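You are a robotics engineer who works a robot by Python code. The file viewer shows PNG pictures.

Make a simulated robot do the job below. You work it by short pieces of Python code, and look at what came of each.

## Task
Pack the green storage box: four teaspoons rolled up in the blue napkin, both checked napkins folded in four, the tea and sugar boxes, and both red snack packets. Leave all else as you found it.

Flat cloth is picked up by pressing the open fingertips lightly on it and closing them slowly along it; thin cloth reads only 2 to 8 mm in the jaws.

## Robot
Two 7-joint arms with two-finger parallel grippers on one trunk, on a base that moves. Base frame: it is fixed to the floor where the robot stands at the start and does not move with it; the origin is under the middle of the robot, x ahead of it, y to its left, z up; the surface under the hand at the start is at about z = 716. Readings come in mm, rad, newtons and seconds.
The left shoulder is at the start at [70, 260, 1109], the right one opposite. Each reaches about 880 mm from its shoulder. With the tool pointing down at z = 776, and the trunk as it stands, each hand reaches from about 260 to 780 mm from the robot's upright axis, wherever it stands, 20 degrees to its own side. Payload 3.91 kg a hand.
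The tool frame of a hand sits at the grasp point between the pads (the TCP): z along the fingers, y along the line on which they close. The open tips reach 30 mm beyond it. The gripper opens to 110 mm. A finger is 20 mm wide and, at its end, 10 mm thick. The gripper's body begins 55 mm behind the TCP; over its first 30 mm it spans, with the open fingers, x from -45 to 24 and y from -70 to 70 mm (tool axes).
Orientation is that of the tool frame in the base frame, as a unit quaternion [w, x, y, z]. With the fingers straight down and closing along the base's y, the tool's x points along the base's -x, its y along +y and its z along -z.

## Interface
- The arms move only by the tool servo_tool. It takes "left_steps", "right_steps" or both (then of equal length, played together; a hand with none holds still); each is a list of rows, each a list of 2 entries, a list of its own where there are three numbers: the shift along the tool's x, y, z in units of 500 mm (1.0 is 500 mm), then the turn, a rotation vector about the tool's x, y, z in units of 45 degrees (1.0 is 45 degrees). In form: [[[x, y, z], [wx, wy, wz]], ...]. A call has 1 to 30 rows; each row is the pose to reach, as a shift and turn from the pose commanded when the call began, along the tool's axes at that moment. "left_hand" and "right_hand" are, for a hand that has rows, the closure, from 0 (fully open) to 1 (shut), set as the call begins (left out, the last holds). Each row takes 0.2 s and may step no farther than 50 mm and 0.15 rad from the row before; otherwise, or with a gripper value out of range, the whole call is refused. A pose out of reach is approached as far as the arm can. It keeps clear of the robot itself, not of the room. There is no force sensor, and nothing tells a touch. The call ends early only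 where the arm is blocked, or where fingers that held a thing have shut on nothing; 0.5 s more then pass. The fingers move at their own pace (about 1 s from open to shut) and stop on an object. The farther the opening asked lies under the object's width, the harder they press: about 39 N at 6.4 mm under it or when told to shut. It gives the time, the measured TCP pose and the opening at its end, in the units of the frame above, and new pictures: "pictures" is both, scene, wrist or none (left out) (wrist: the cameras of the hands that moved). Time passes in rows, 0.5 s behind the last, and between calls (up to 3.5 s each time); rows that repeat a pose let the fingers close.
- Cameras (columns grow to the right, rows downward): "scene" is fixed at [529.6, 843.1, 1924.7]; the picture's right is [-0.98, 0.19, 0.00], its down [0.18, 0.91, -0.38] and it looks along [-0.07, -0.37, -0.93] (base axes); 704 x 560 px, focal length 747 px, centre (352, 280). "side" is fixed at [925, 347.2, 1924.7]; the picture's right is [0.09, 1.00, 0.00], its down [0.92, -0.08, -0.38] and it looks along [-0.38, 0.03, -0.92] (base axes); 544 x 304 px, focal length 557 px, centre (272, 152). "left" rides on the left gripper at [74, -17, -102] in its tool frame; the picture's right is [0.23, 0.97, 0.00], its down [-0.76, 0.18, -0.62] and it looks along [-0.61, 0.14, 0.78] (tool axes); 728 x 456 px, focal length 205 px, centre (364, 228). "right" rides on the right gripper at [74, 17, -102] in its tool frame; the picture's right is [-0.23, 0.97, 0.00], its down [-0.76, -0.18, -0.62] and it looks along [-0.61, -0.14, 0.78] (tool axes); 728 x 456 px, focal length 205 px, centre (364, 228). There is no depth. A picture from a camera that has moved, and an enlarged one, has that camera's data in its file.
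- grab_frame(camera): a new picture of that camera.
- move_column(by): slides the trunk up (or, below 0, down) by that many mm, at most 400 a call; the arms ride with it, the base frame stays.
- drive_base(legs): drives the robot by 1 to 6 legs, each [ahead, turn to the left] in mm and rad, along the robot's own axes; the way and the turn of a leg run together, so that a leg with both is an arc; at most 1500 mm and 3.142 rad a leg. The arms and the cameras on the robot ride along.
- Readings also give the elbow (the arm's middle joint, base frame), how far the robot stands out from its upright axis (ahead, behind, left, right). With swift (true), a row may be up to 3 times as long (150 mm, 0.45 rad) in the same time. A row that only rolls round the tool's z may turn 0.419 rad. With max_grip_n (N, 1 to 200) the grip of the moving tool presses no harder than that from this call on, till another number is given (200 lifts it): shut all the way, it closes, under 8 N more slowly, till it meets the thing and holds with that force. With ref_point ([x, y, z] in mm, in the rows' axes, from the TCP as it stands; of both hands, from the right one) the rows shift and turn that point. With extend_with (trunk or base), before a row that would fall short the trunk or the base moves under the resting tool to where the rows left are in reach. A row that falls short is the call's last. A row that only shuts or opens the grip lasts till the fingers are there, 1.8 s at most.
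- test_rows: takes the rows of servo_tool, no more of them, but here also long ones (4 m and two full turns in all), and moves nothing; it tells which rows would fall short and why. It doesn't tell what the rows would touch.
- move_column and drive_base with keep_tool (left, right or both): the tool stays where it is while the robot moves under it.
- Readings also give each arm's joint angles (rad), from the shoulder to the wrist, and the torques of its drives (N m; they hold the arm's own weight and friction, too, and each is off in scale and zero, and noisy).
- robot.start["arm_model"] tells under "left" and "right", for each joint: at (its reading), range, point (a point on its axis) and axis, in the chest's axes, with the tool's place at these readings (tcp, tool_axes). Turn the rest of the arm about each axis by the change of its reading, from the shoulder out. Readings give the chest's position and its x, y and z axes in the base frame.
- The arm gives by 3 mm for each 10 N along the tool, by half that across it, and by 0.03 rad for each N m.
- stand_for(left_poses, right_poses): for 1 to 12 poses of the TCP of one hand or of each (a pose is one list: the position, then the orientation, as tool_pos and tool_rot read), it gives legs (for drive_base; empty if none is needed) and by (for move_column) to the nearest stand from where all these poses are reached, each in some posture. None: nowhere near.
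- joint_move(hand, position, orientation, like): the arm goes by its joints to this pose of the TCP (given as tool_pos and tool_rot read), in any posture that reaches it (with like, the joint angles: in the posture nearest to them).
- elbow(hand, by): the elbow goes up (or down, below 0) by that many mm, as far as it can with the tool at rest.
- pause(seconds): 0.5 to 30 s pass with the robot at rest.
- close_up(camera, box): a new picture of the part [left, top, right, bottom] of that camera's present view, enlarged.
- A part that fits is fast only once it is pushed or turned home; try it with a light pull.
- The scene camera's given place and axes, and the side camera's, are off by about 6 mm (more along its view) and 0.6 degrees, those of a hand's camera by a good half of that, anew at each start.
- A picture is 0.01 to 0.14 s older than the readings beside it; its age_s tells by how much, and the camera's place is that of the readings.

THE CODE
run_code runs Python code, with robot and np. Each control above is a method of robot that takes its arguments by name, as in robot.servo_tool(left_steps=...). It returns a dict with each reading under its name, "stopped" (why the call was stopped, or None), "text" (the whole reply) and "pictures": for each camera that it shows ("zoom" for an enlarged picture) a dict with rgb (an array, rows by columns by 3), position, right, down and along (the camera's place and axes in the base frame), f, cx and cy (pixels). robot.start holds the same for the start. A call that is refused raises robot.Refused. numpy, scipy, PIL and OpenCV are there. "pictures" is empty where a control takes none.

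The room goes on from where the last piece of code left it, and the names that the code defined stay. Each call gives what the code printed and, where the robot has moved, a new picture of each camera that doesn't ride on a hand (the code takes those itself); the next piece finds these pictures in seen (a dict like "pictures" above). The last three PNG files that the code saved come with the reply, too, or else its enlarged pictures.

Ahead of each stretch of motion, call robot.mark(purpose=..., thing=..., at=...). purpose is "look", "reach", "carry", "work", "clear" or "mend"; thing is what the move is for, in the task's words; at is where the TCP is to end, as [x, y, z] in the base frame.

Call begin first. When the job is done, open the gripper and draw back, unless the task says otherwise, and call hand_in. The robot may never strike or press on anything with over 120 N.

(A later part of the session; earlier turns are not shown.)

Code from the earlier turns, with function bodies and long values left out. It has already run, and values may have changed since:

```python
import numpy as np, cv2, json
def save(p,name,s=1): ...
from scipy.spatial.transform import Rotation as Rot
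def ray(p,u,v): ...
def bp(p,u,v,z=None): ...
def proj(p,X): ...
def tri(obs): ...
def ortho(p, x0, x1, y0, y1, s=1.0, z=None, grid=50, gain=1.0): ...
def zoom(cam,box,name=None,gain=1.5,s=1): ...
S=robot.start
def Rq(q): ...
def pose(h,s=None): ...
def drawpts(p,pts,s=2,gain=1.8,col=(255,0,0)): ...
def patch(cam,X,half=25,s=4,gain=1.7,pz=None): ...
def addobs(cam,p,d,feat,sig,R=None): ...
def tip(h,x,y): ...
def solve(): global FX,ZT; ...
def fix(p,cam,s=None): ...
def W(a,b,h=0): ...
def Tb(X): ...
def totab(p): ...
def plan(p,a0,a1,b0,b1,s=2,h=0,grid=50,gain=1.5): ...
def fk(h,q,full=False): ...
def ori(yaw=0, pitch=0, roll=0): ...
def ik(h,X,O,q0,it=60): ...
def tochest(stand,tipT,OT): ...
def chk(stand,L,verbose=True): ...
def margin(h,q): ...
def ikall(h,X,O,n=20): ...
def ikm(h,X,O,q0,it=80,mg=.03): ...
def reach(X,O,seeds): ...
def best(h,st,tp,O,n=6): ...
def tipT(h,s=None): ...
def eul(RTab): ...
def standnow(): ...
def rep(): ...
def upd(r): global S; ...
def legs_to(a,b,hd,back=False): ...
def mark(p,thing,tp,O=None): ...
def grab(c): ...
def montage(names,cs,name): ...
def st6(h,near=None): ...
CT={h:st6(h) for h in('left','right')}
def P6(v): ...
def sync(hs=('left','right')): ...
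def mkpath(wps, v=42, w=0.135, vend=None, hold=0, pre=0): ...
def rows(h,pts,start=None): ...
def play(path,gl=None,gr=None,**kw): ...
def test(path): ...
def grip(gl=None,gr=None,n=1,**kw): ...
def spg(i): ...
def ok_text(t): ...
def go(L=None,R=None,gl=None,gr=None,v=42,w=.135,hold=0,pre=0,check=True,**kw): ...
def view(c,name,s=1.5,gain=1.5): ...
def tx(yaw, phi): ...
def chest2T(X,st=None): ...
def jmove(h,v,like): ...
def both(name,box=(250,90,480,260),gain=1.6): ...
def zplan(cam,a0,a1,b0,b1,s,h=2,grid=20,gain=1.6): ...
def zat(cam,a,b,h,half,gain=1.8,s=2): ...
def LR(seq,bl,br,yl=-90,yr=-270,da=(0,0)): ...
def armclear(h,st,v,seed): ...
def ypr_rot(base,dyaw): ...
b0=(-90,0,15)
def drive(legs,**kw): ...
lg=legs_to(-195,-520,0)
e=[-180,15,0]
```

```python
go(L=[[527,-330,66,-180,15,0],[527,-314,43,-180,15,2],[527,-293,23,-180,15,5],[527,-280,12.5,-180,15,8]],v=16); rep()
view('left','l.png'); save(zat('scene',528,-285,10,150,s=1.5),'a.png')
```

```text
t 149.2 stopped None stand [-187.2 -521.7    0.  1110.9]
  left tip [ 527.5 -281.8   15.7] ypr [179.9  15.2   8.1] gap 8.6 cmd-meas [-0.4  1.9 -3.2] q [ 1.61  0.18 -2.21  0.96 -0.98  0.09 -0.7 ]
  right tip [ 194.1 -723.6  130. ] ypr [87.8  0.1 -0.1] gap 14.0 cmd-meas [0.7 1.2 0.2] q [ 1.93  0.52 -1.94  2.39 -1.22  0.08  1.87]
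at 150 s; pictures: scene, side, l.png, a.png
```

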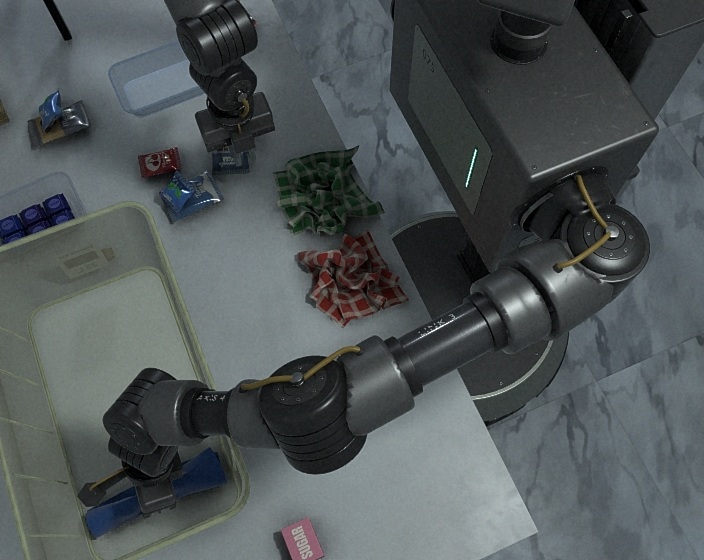

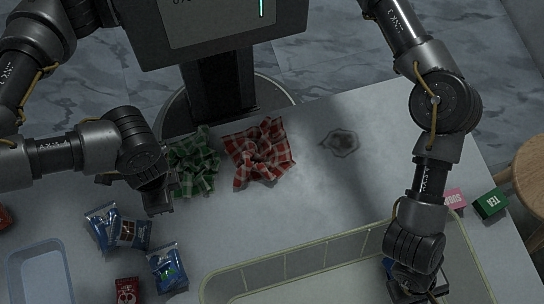

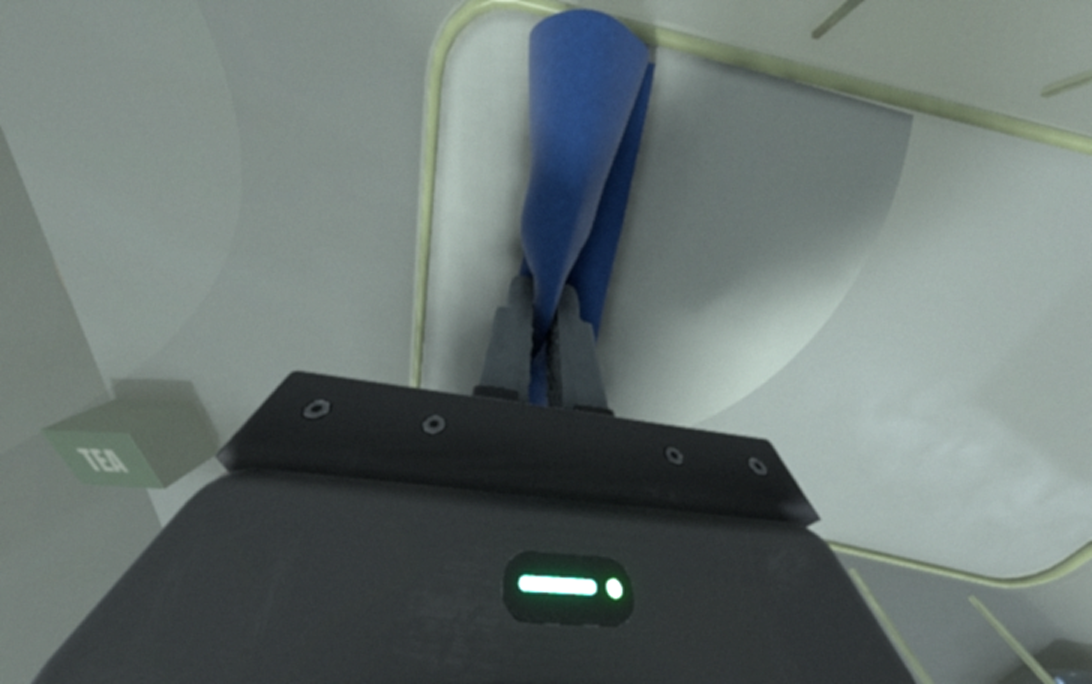

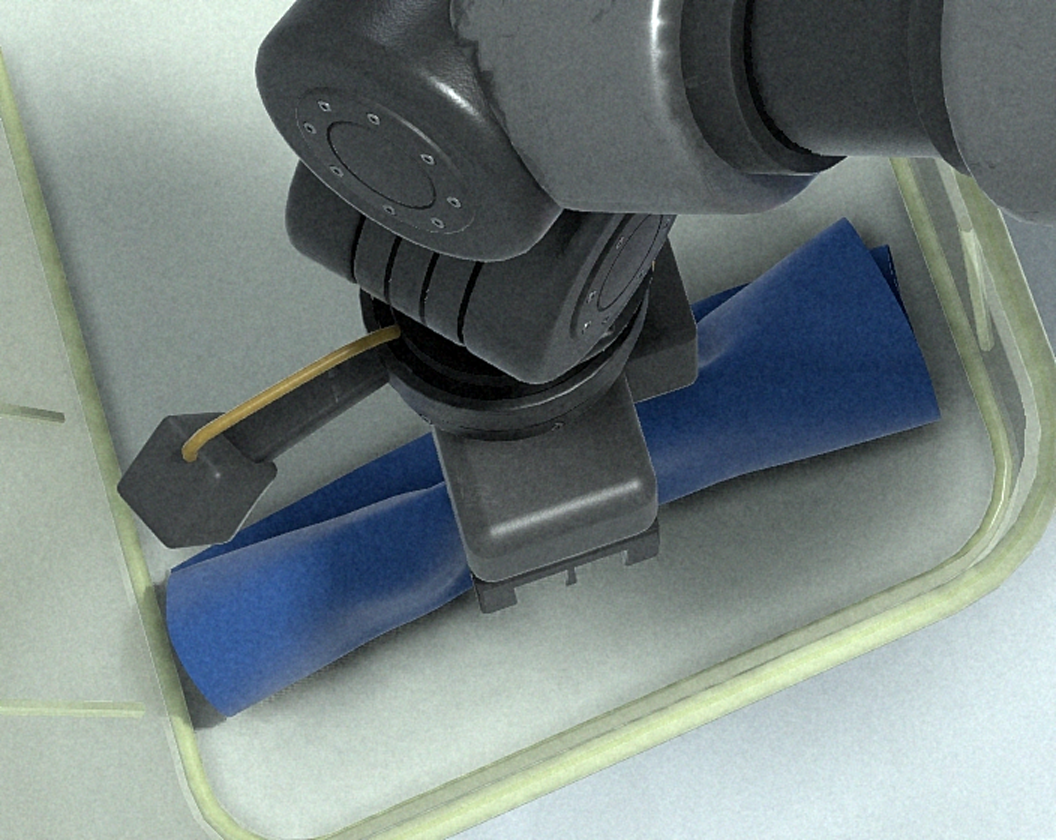

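```python
mark('clear','roll of teaspoons',(300,-400,230))
play({'left':np.array([[527,-281,17,-180,15,7],[527,-281,18.5,-180,15,6],[527,-281,19.5,-180,15,5]])},gl=42)
go(L=[[521,-284,60,-180,15,3],[505,-300,150,-180,14,0]],v=35); rep()
view('left','l.png'); save(zplan('scene',380,660,-420,-190,3.5,h=15),'a.png')
```

```text
t 152.9 stopped None stand [-186.1 -521.1    0.  1110.9]
  left tip [ 504.9 -300.6  149.9] ypr [179.9  13.7  -0. ] gap 41.8 cmd-meas [-0.1  0.6  0.1] q [ 1.85  0.32 -2.06  1.22 -1.13  0.2  -0.64]
  right tip [ 195.  -723.1  129.9] ypr [87.8 -0.  -0.2] gap 14.0 cmd-meas [-0.3  0.7  0.3] q [ 1.93  0.52 -1.94  2.39 -1.22  0.08  1.87]
at 153 s; pictures: scene, side, l.png, a.png
```

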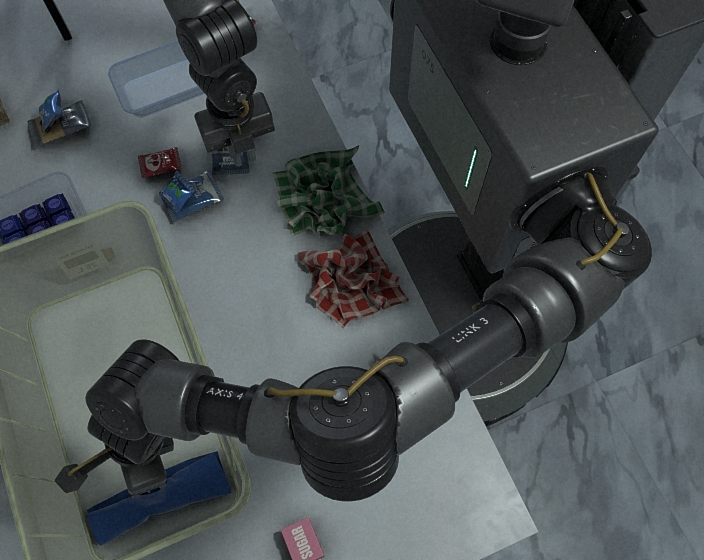

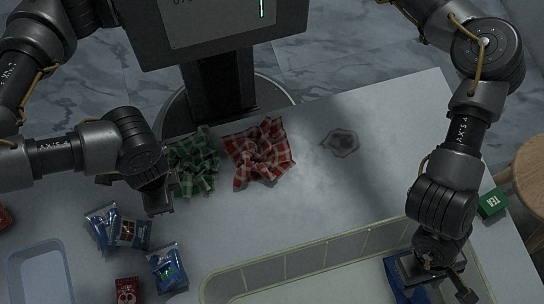

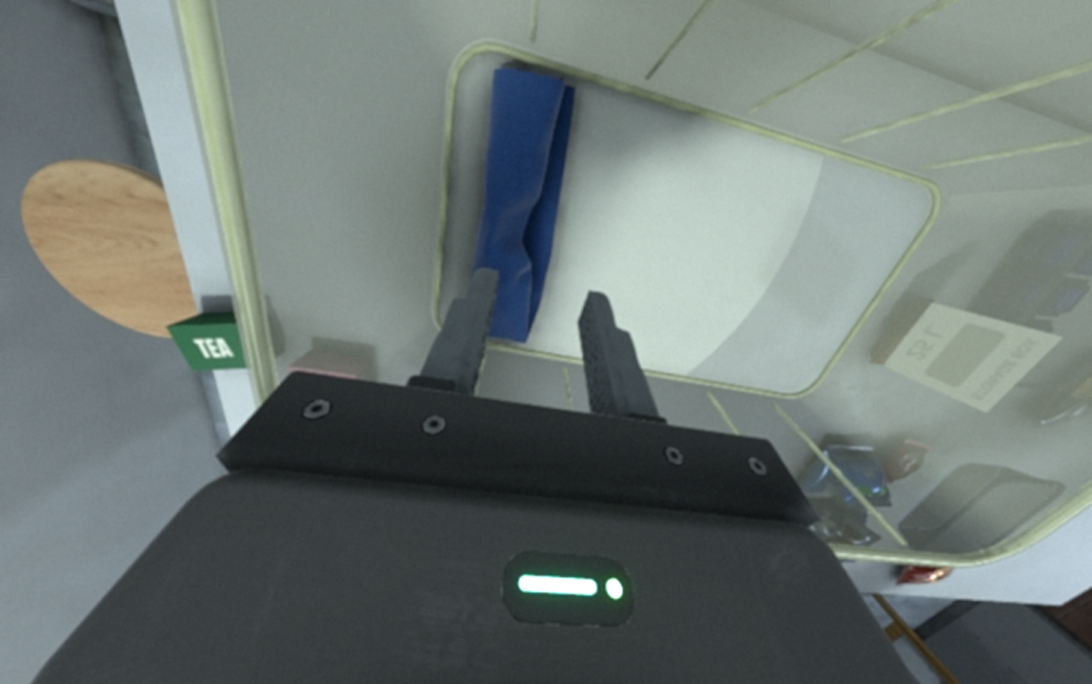

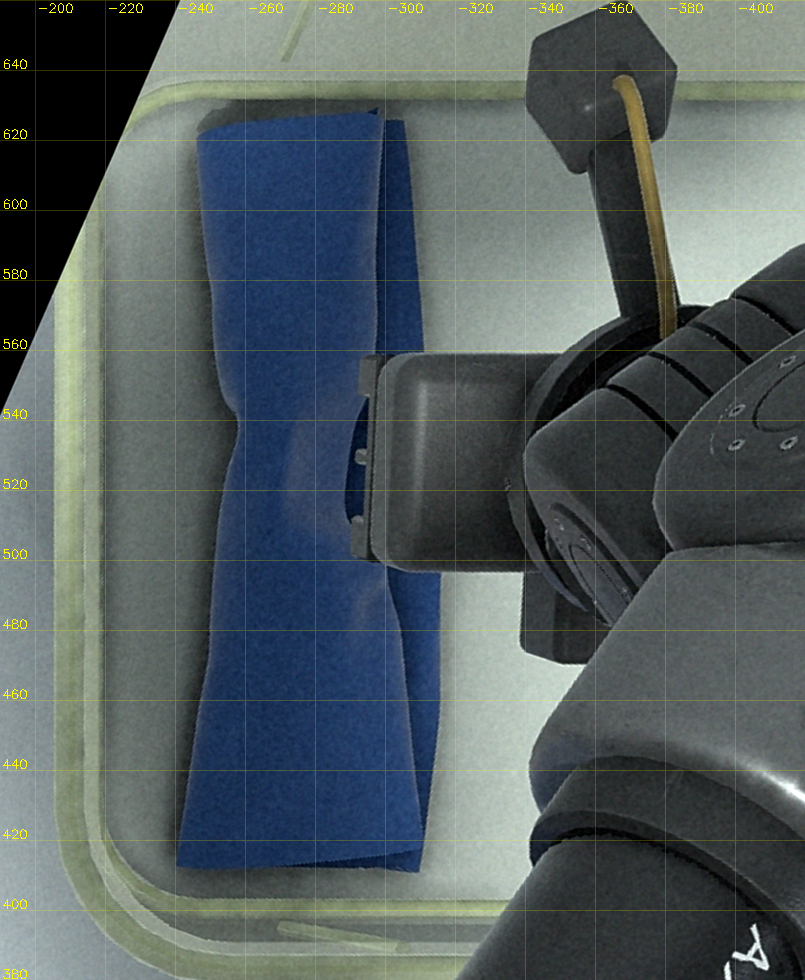

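```python
save(zplan('scene',0,200,-610,-390,5,h=3,gain=2.2),'a.png'); save(zplan('side',0,200,-610,-390,5,h=3,gain=2.2),'b.png')
save(zat('right',110,-520,10,130,s=1.6,gain=1.6),'c.png')
```

```text
at 153 s; pictures: a.png, b.png, c.png
```

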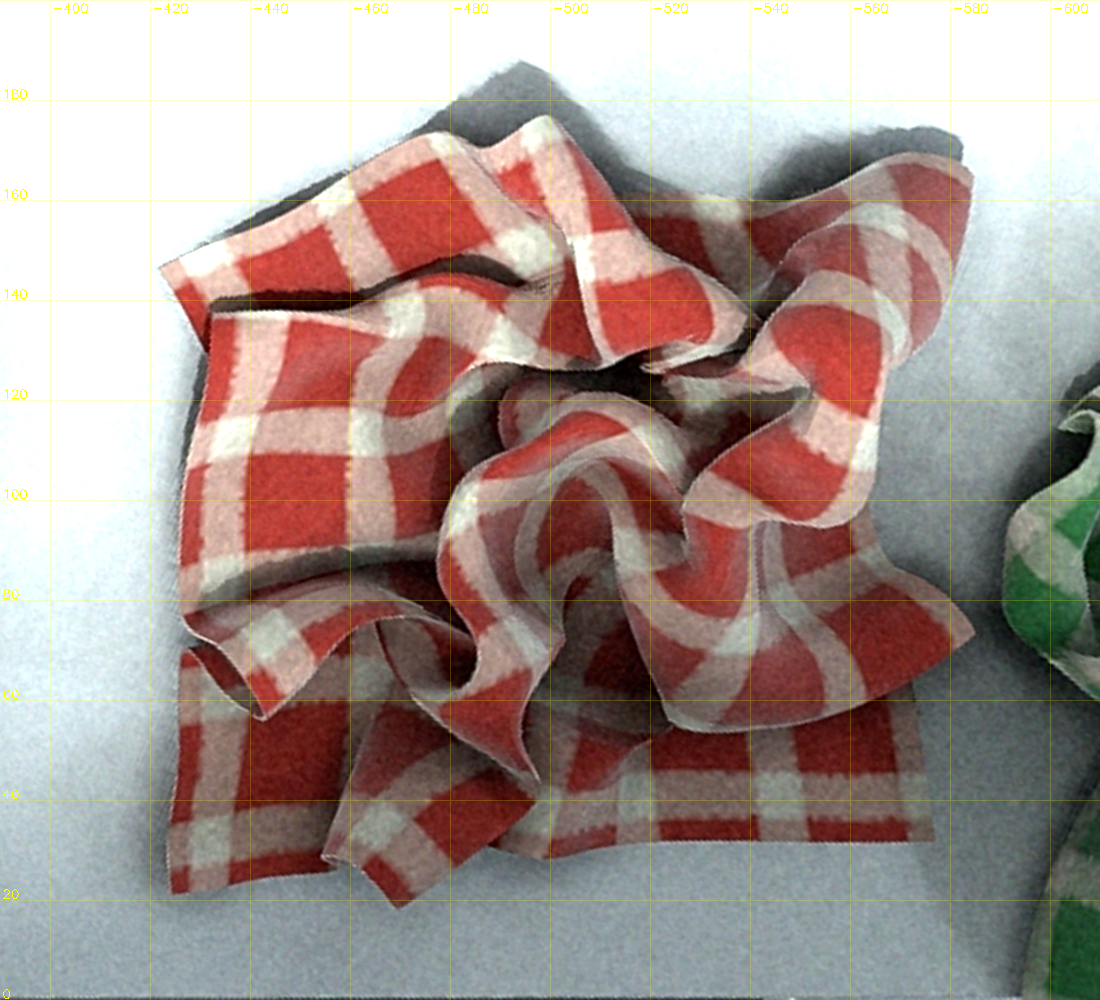

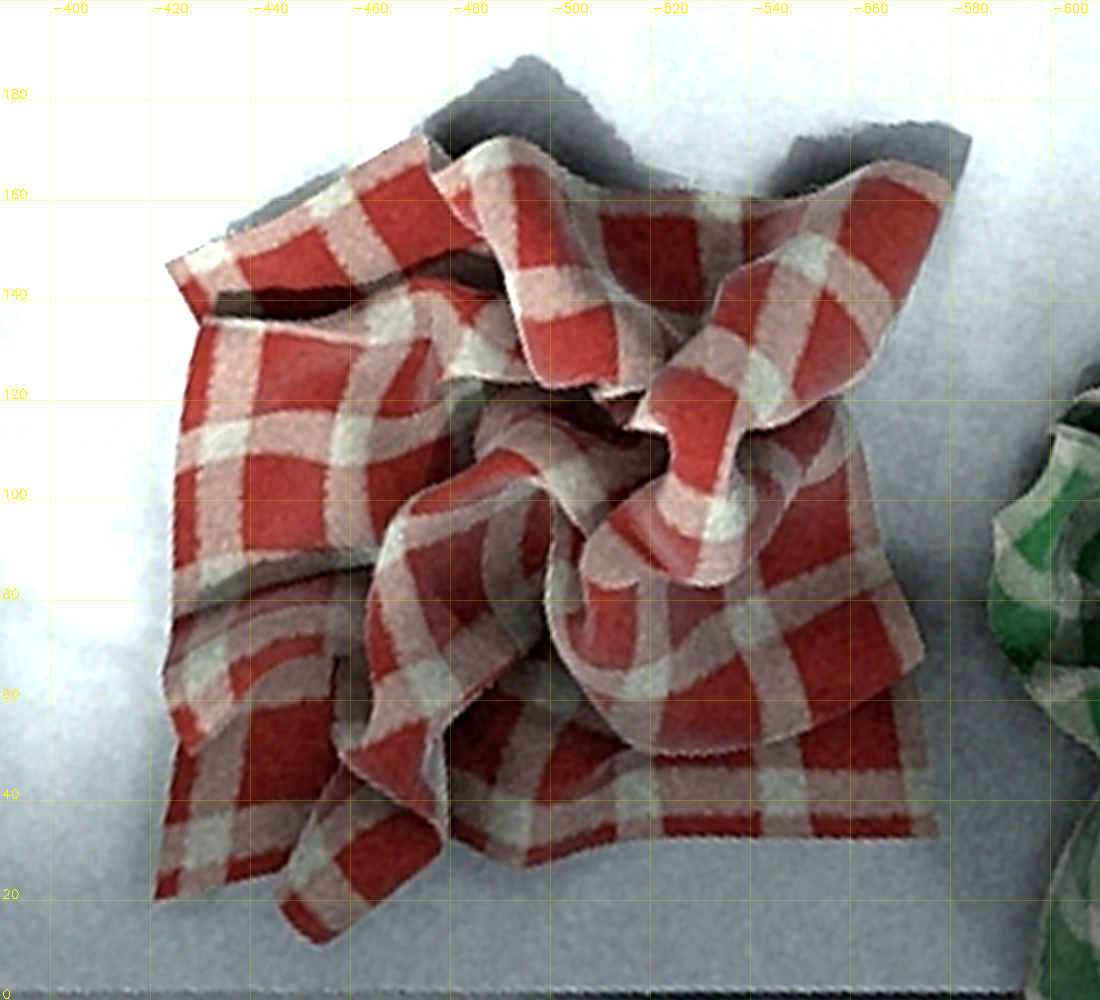

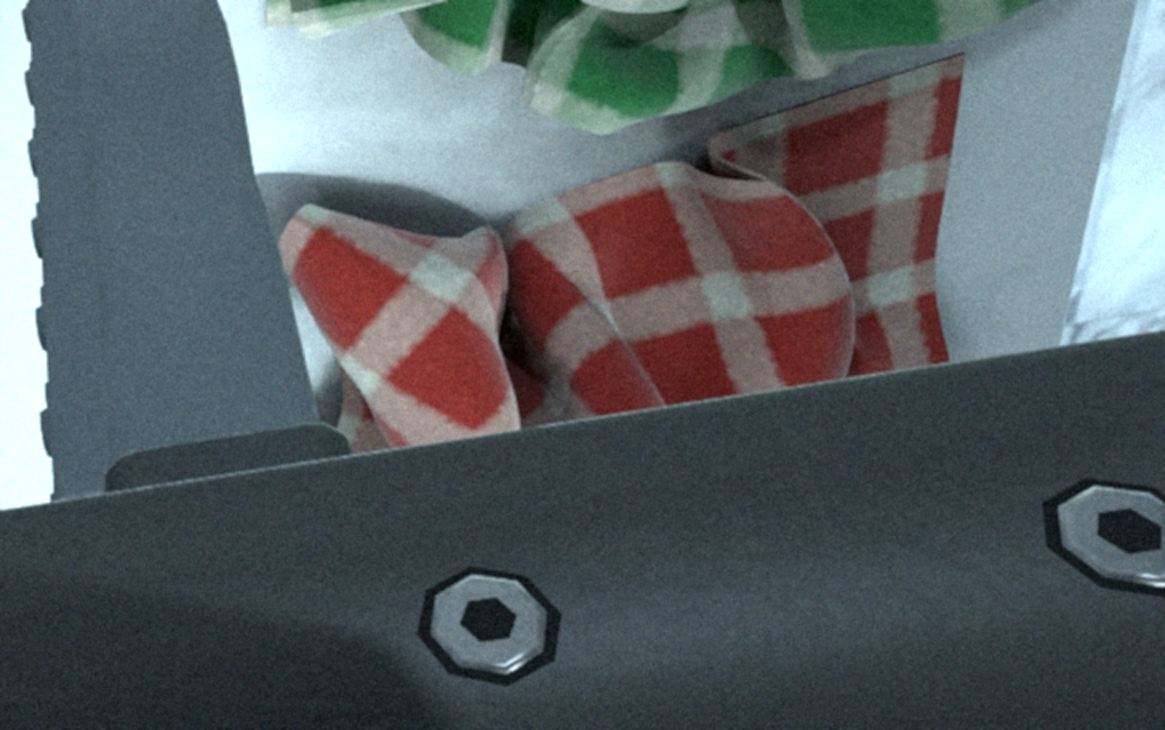

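```python
save(zplan('scene',-40,180,-790,-570,5,h=3,gain=1.9),'a.png'); save(zplan('side',-40,180,-790,-570,5,h=3,gain=1.9),'b.png')
save(zat('right',80,-690,10,130,s=1.6,gain=1.6),'c.png')
```

```text
at 153 s; pictures: a.png, b.png, c.png
```

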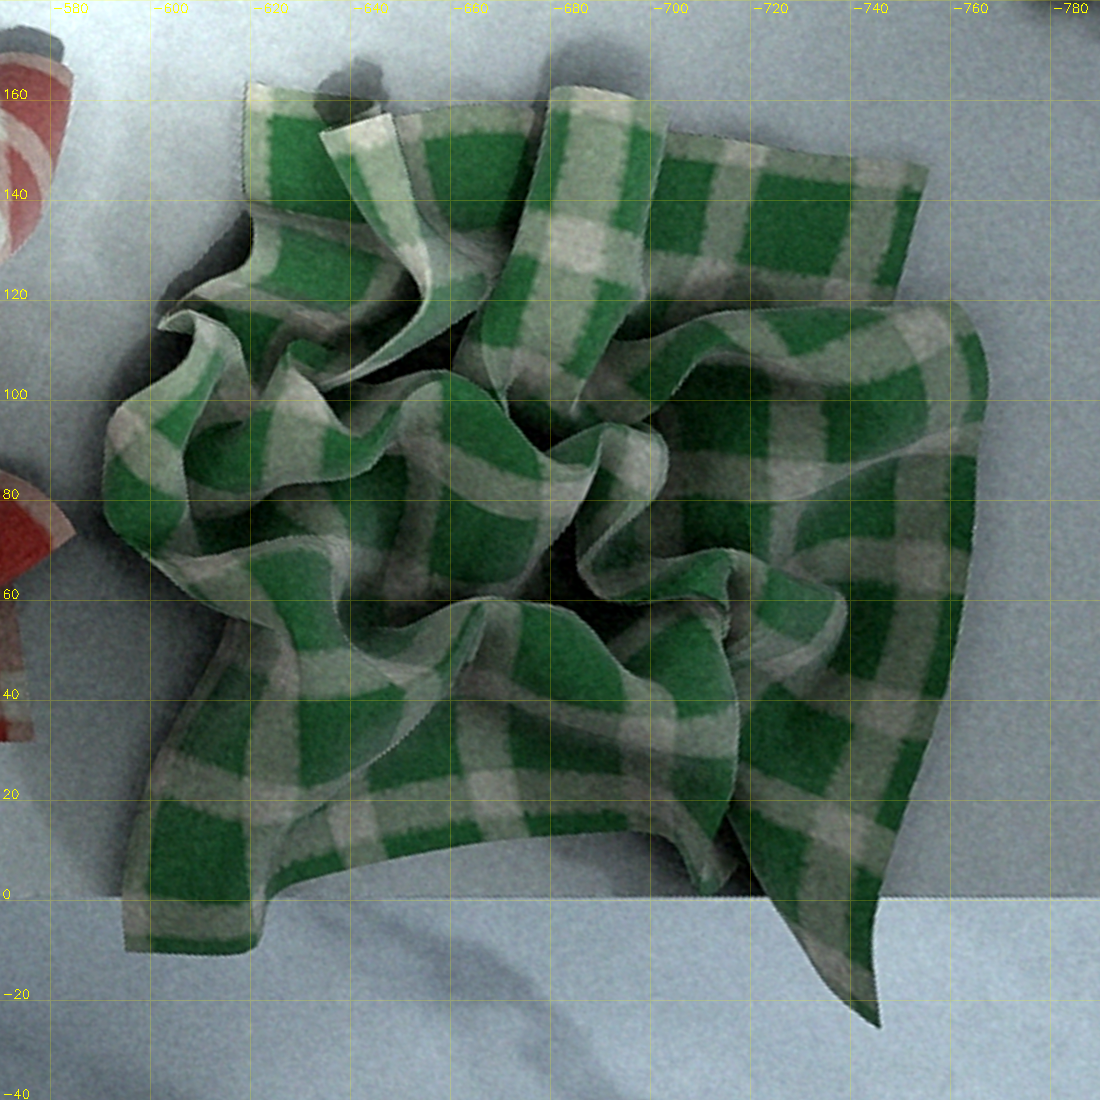

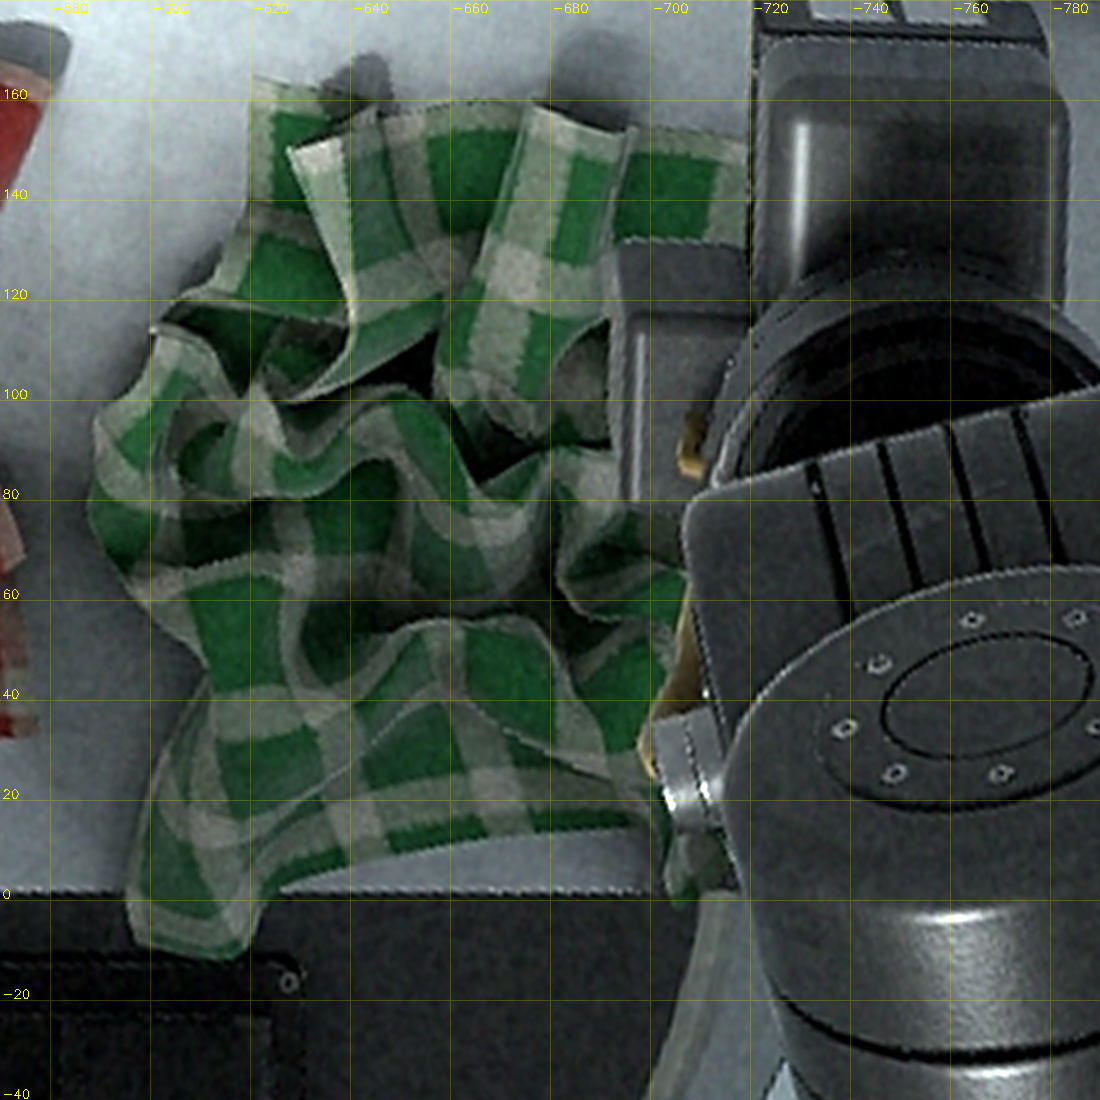

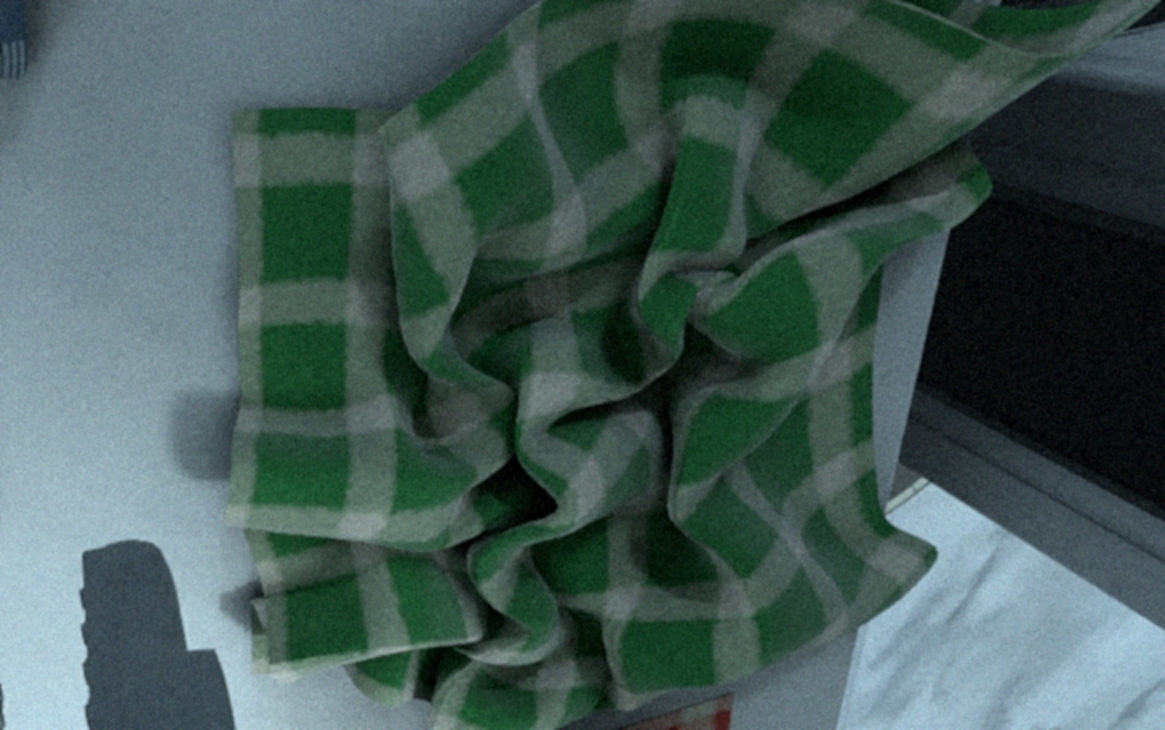

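```python
mark('reach','red checked napkin',(37,-436,0))
go(L=[[490,-310,215,-172,12,0],[380,-345,235,-140,6,0],[260,-400,170,-105,0,0],[190,-425,95,-90,0,0]],
   R=[[194,-715,128,-271,0,0],[192,-690,118,-270,0,0],[190,-655,105,-270,0,0],[188,-630,95,-270,0,0]],gl=24,gr=24); rep()
r=drive([[-125,0]])
save(zplan('left',0,90,-500,-400,7,h=3,grid=10,gain=2.),'a.png'); save(zplan('right',0,90,-610,-510,7,h=3,grid=10,gain=2.),'b.png')
```

```text
t 156.8 stopped None stand [-186.5 -521.2    0.  1108.9]
  left tip [ 189.6 -425.8   94.9] ypr [-89.9   0.1   0.2] gap 23.8 cmd-meas [0.5 0.9 0.1] q [ 1.82  0.19 -1.9   2.24 -1.2   0.02  2.02]
  right tip [ 187.8 -630.5   94.9] ypr [90.1 -0.1 -0.2] gap 24.0 cmd-meas [0.1 0.3 0.1] q [ 1.82  0.23 -1.91  2.28 -1.21  0.01  2.  ]
t 158.7 stopped None stand [-3.1080e+02 -5.2120e+02  1.0000e-01  1.1088e+03]
  left tip [  65.3 -425.7   94.9] ypr [-89.9   0.    0.2] gap 23.8 cmd-meas [0. 0. 0.] q [ 1.82  0.19 -1.9   2.24 -1.2   0.02  2.01]
  right tip [  63.3 -630.6   94.5] ypr [90.1 -0.1 -0.2] gap 24.0 cmd-meas [-0. -0.  0.] q [ 1.82  0.23 -1.91  2.28 -1.21  0.01  2.  ]
at 159 s; pictures: scene, side, a.png, b.png
```

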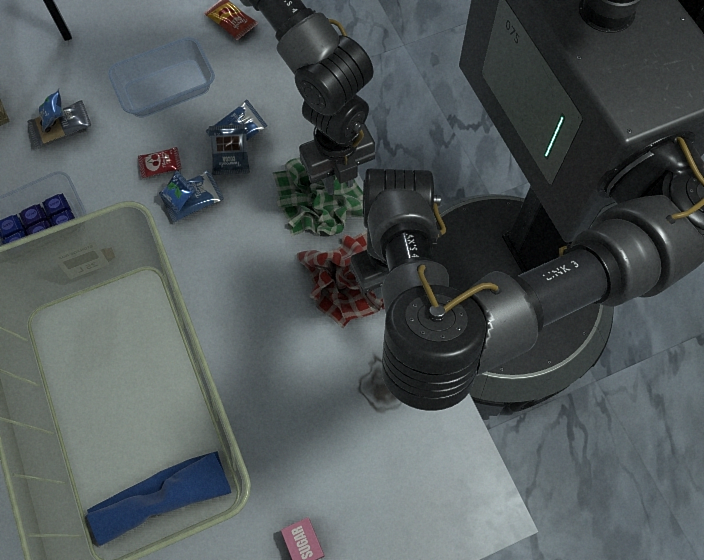

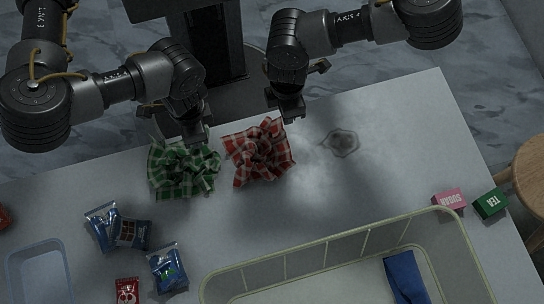

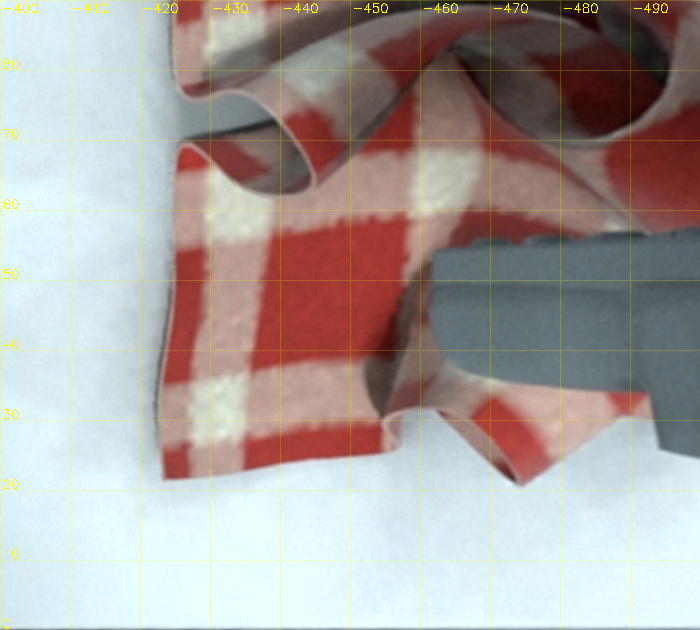

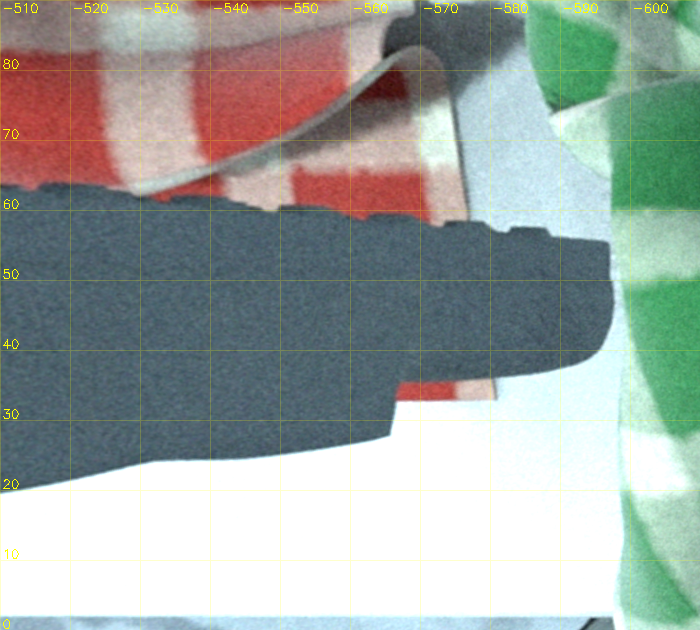

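```python
go(L=[[42,-430,45,-90,0,0],[37.5,-432,20,-90,0,0],[37.5,-432,6,-90,0,0]],R=[[48,-582,55,-270,0,0],[46,-571,24,-270,0,0],[47.5,-571,6,-270,0,0]],gl=22,gr=22,v=25)
go(L=[[37.5,-432,0,-90,0,0]],R=[[47.5,-571,0,-270,0,0]],v=4); rep(); both('w.png',(290,130,440,240),2.0)
```

```text
t 162.1 stopped None stand [-3.1250e+02 -5.2100e+02  1.0000e-01  1.1082e+03]
  left tip [  36.8 -431.8    2.2] ypr [-89.9   0.1   0.1] gap 20.6 cmd-meas [ 0.7 -0.2 -2.2] q [ 1.59  0.12 -2.02  2.19 -1.19 -0.23  2.02]
  right tip [  47.6 -570.     2.1] ypr [90.1  0.1  0.1] gap 21.0 cmd-meas [-0.1 -0.9 -2.1] q [ 1.61  0.03 -2.01  2.08 -1.17 -0.18  2.01]
at 162 s; pictures: scene, side, w.png
```

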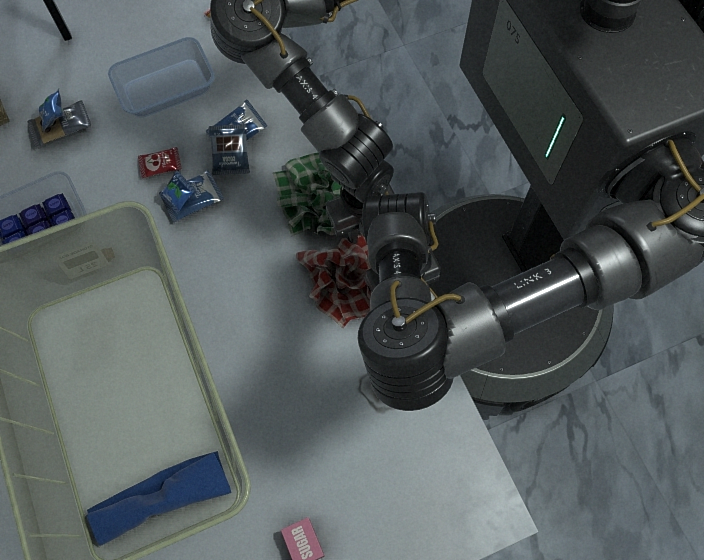

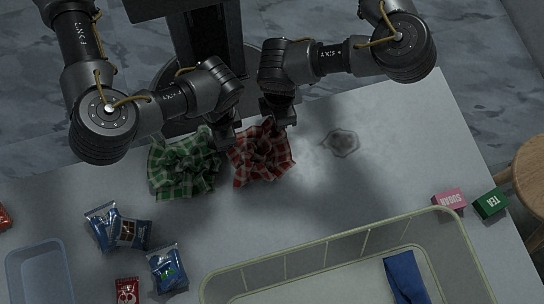

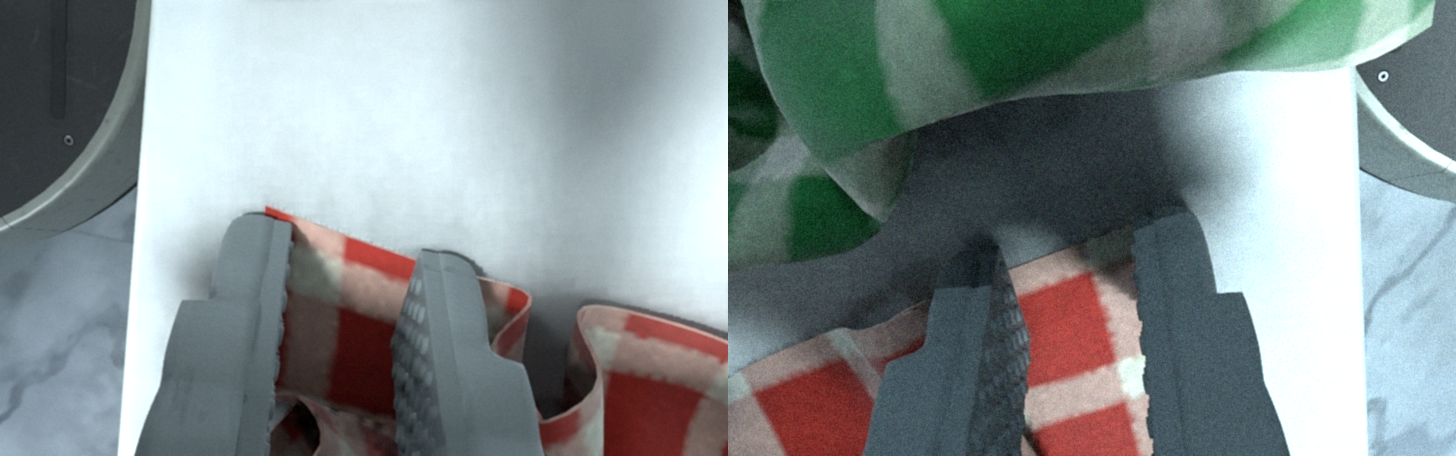

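```python
mark('work','red checked napkin',(130,-430,260))
grip(0,0,max_grip_n=7.5); print(S['left_finger_gap'],S['right_finger_gap']); both('w0.png',(290,130,440,240),2.0)
assert min(S['left_finger_gap'],S['right_finger_gap'])>1
go(L=[[42,-424,35,-90,0,0],[70,-385,130,-90,0,0],[100,-350,265,-90,0,0]],R=[[50,-570,35,-270,0,0],[72,-555,130,-270,0,0],[100,-535,265,-270,0,0]],gl=0,gr=0,max_grip_n=15,v=35); rep()
save(zat('side',100,-442,150,220),'a.png'); both('w.png',(180,60,560,300),1.8)
```

```text
1.7 8.6
t 166.5 stopped None stand [-3.1170e+02 -5.2110e+02  1.0000e-01  1.1093e+03]
  left tip [  99.4 -352.5  266.7] ypr [-90.1   0.2  -0.1] gap 1.7 cmd-meas [ 0.7  2.4 -1.7] q [ 2.25  0.46 -1.85  2.21 -1.23  0.5   1.75]
  right tip [  99.4 -531.2  267.3] ypr [90.2  0.2  0.7] gap 1.4 cmd-meas [ 0.7 -3.5 -2.3] q [ 2.19  0.06 -1.75  1.94 -1.19  0.52  1.92]
at 170 s; pictures: scene, side, w0.png, a.png, w.png
```

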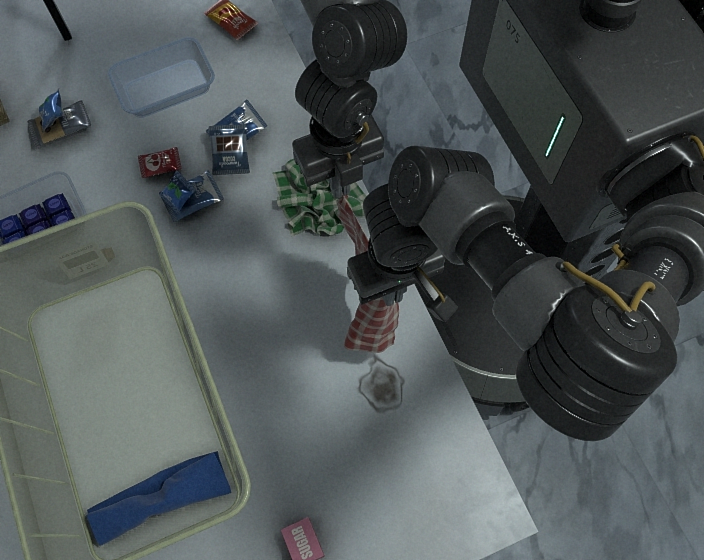

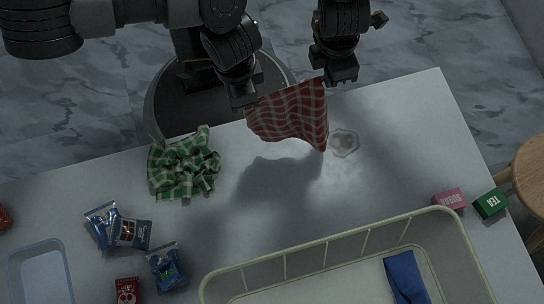

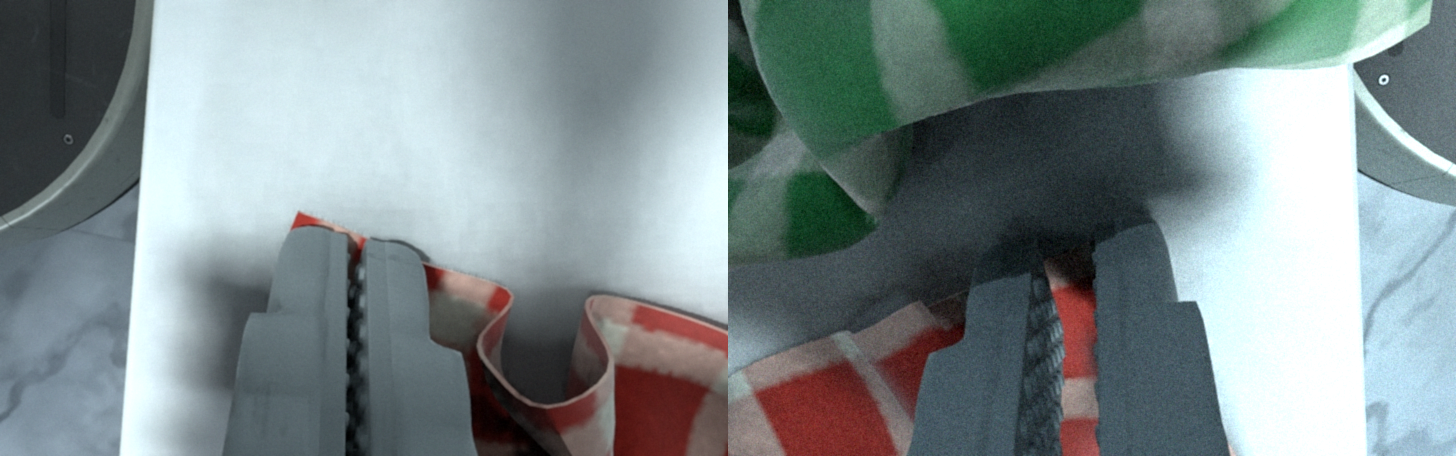

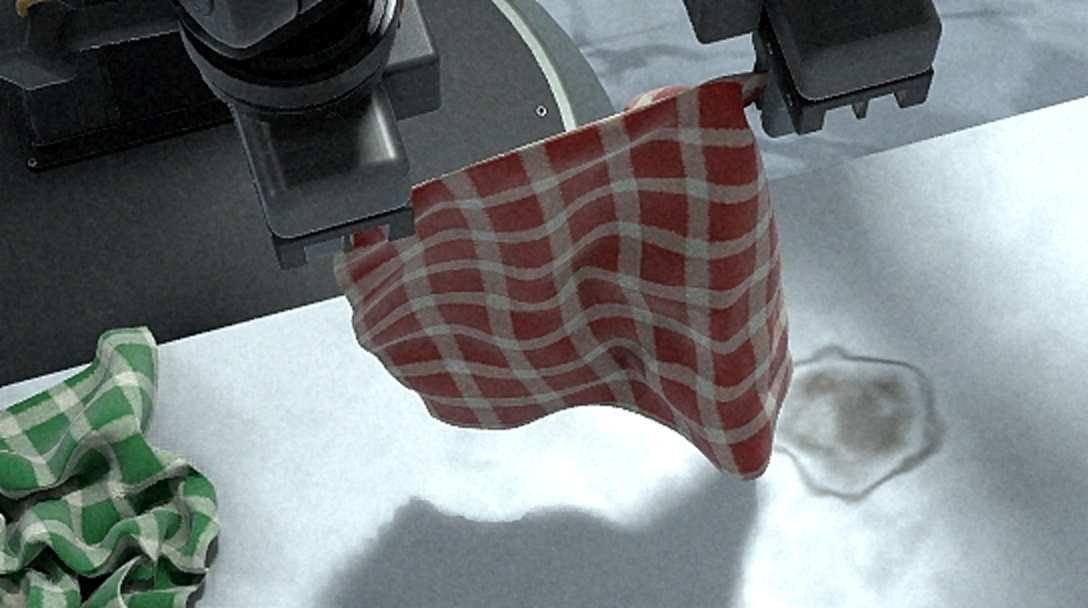

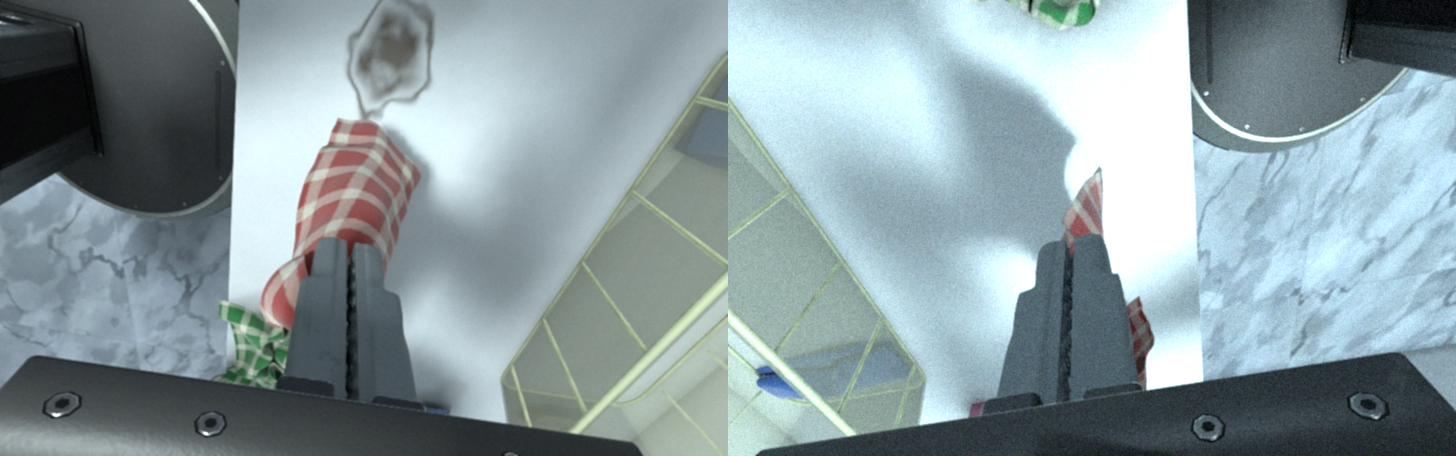

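```python
print(S['left_joint torques'],S['right_joint torques'])
save(zat('side',100,-390,240,80,gain=2.4),'a.png'); save(zat('scene',100,-440,150,200,gain=2.4,s=1.6),'b.png')
ims=[np.clip(zoom('left',[280,100,420,240])['rgb']*1.8,0,255).astype('u1'),np.clip(zoom('right',[300,120,440,260])['rgb']*1.6,0,255).astype('u1')]
save(np.hstack(ims),'w.png')
```

```text
[14.3, 0.16, 4.22, -2.36, -2.35, 0.25, -0.04] [18.73, 5.54, 2.59, -1.56, -2.43, 0.22, 0.0]
at 171 s; pictures: a.png, b.png, w.png
```

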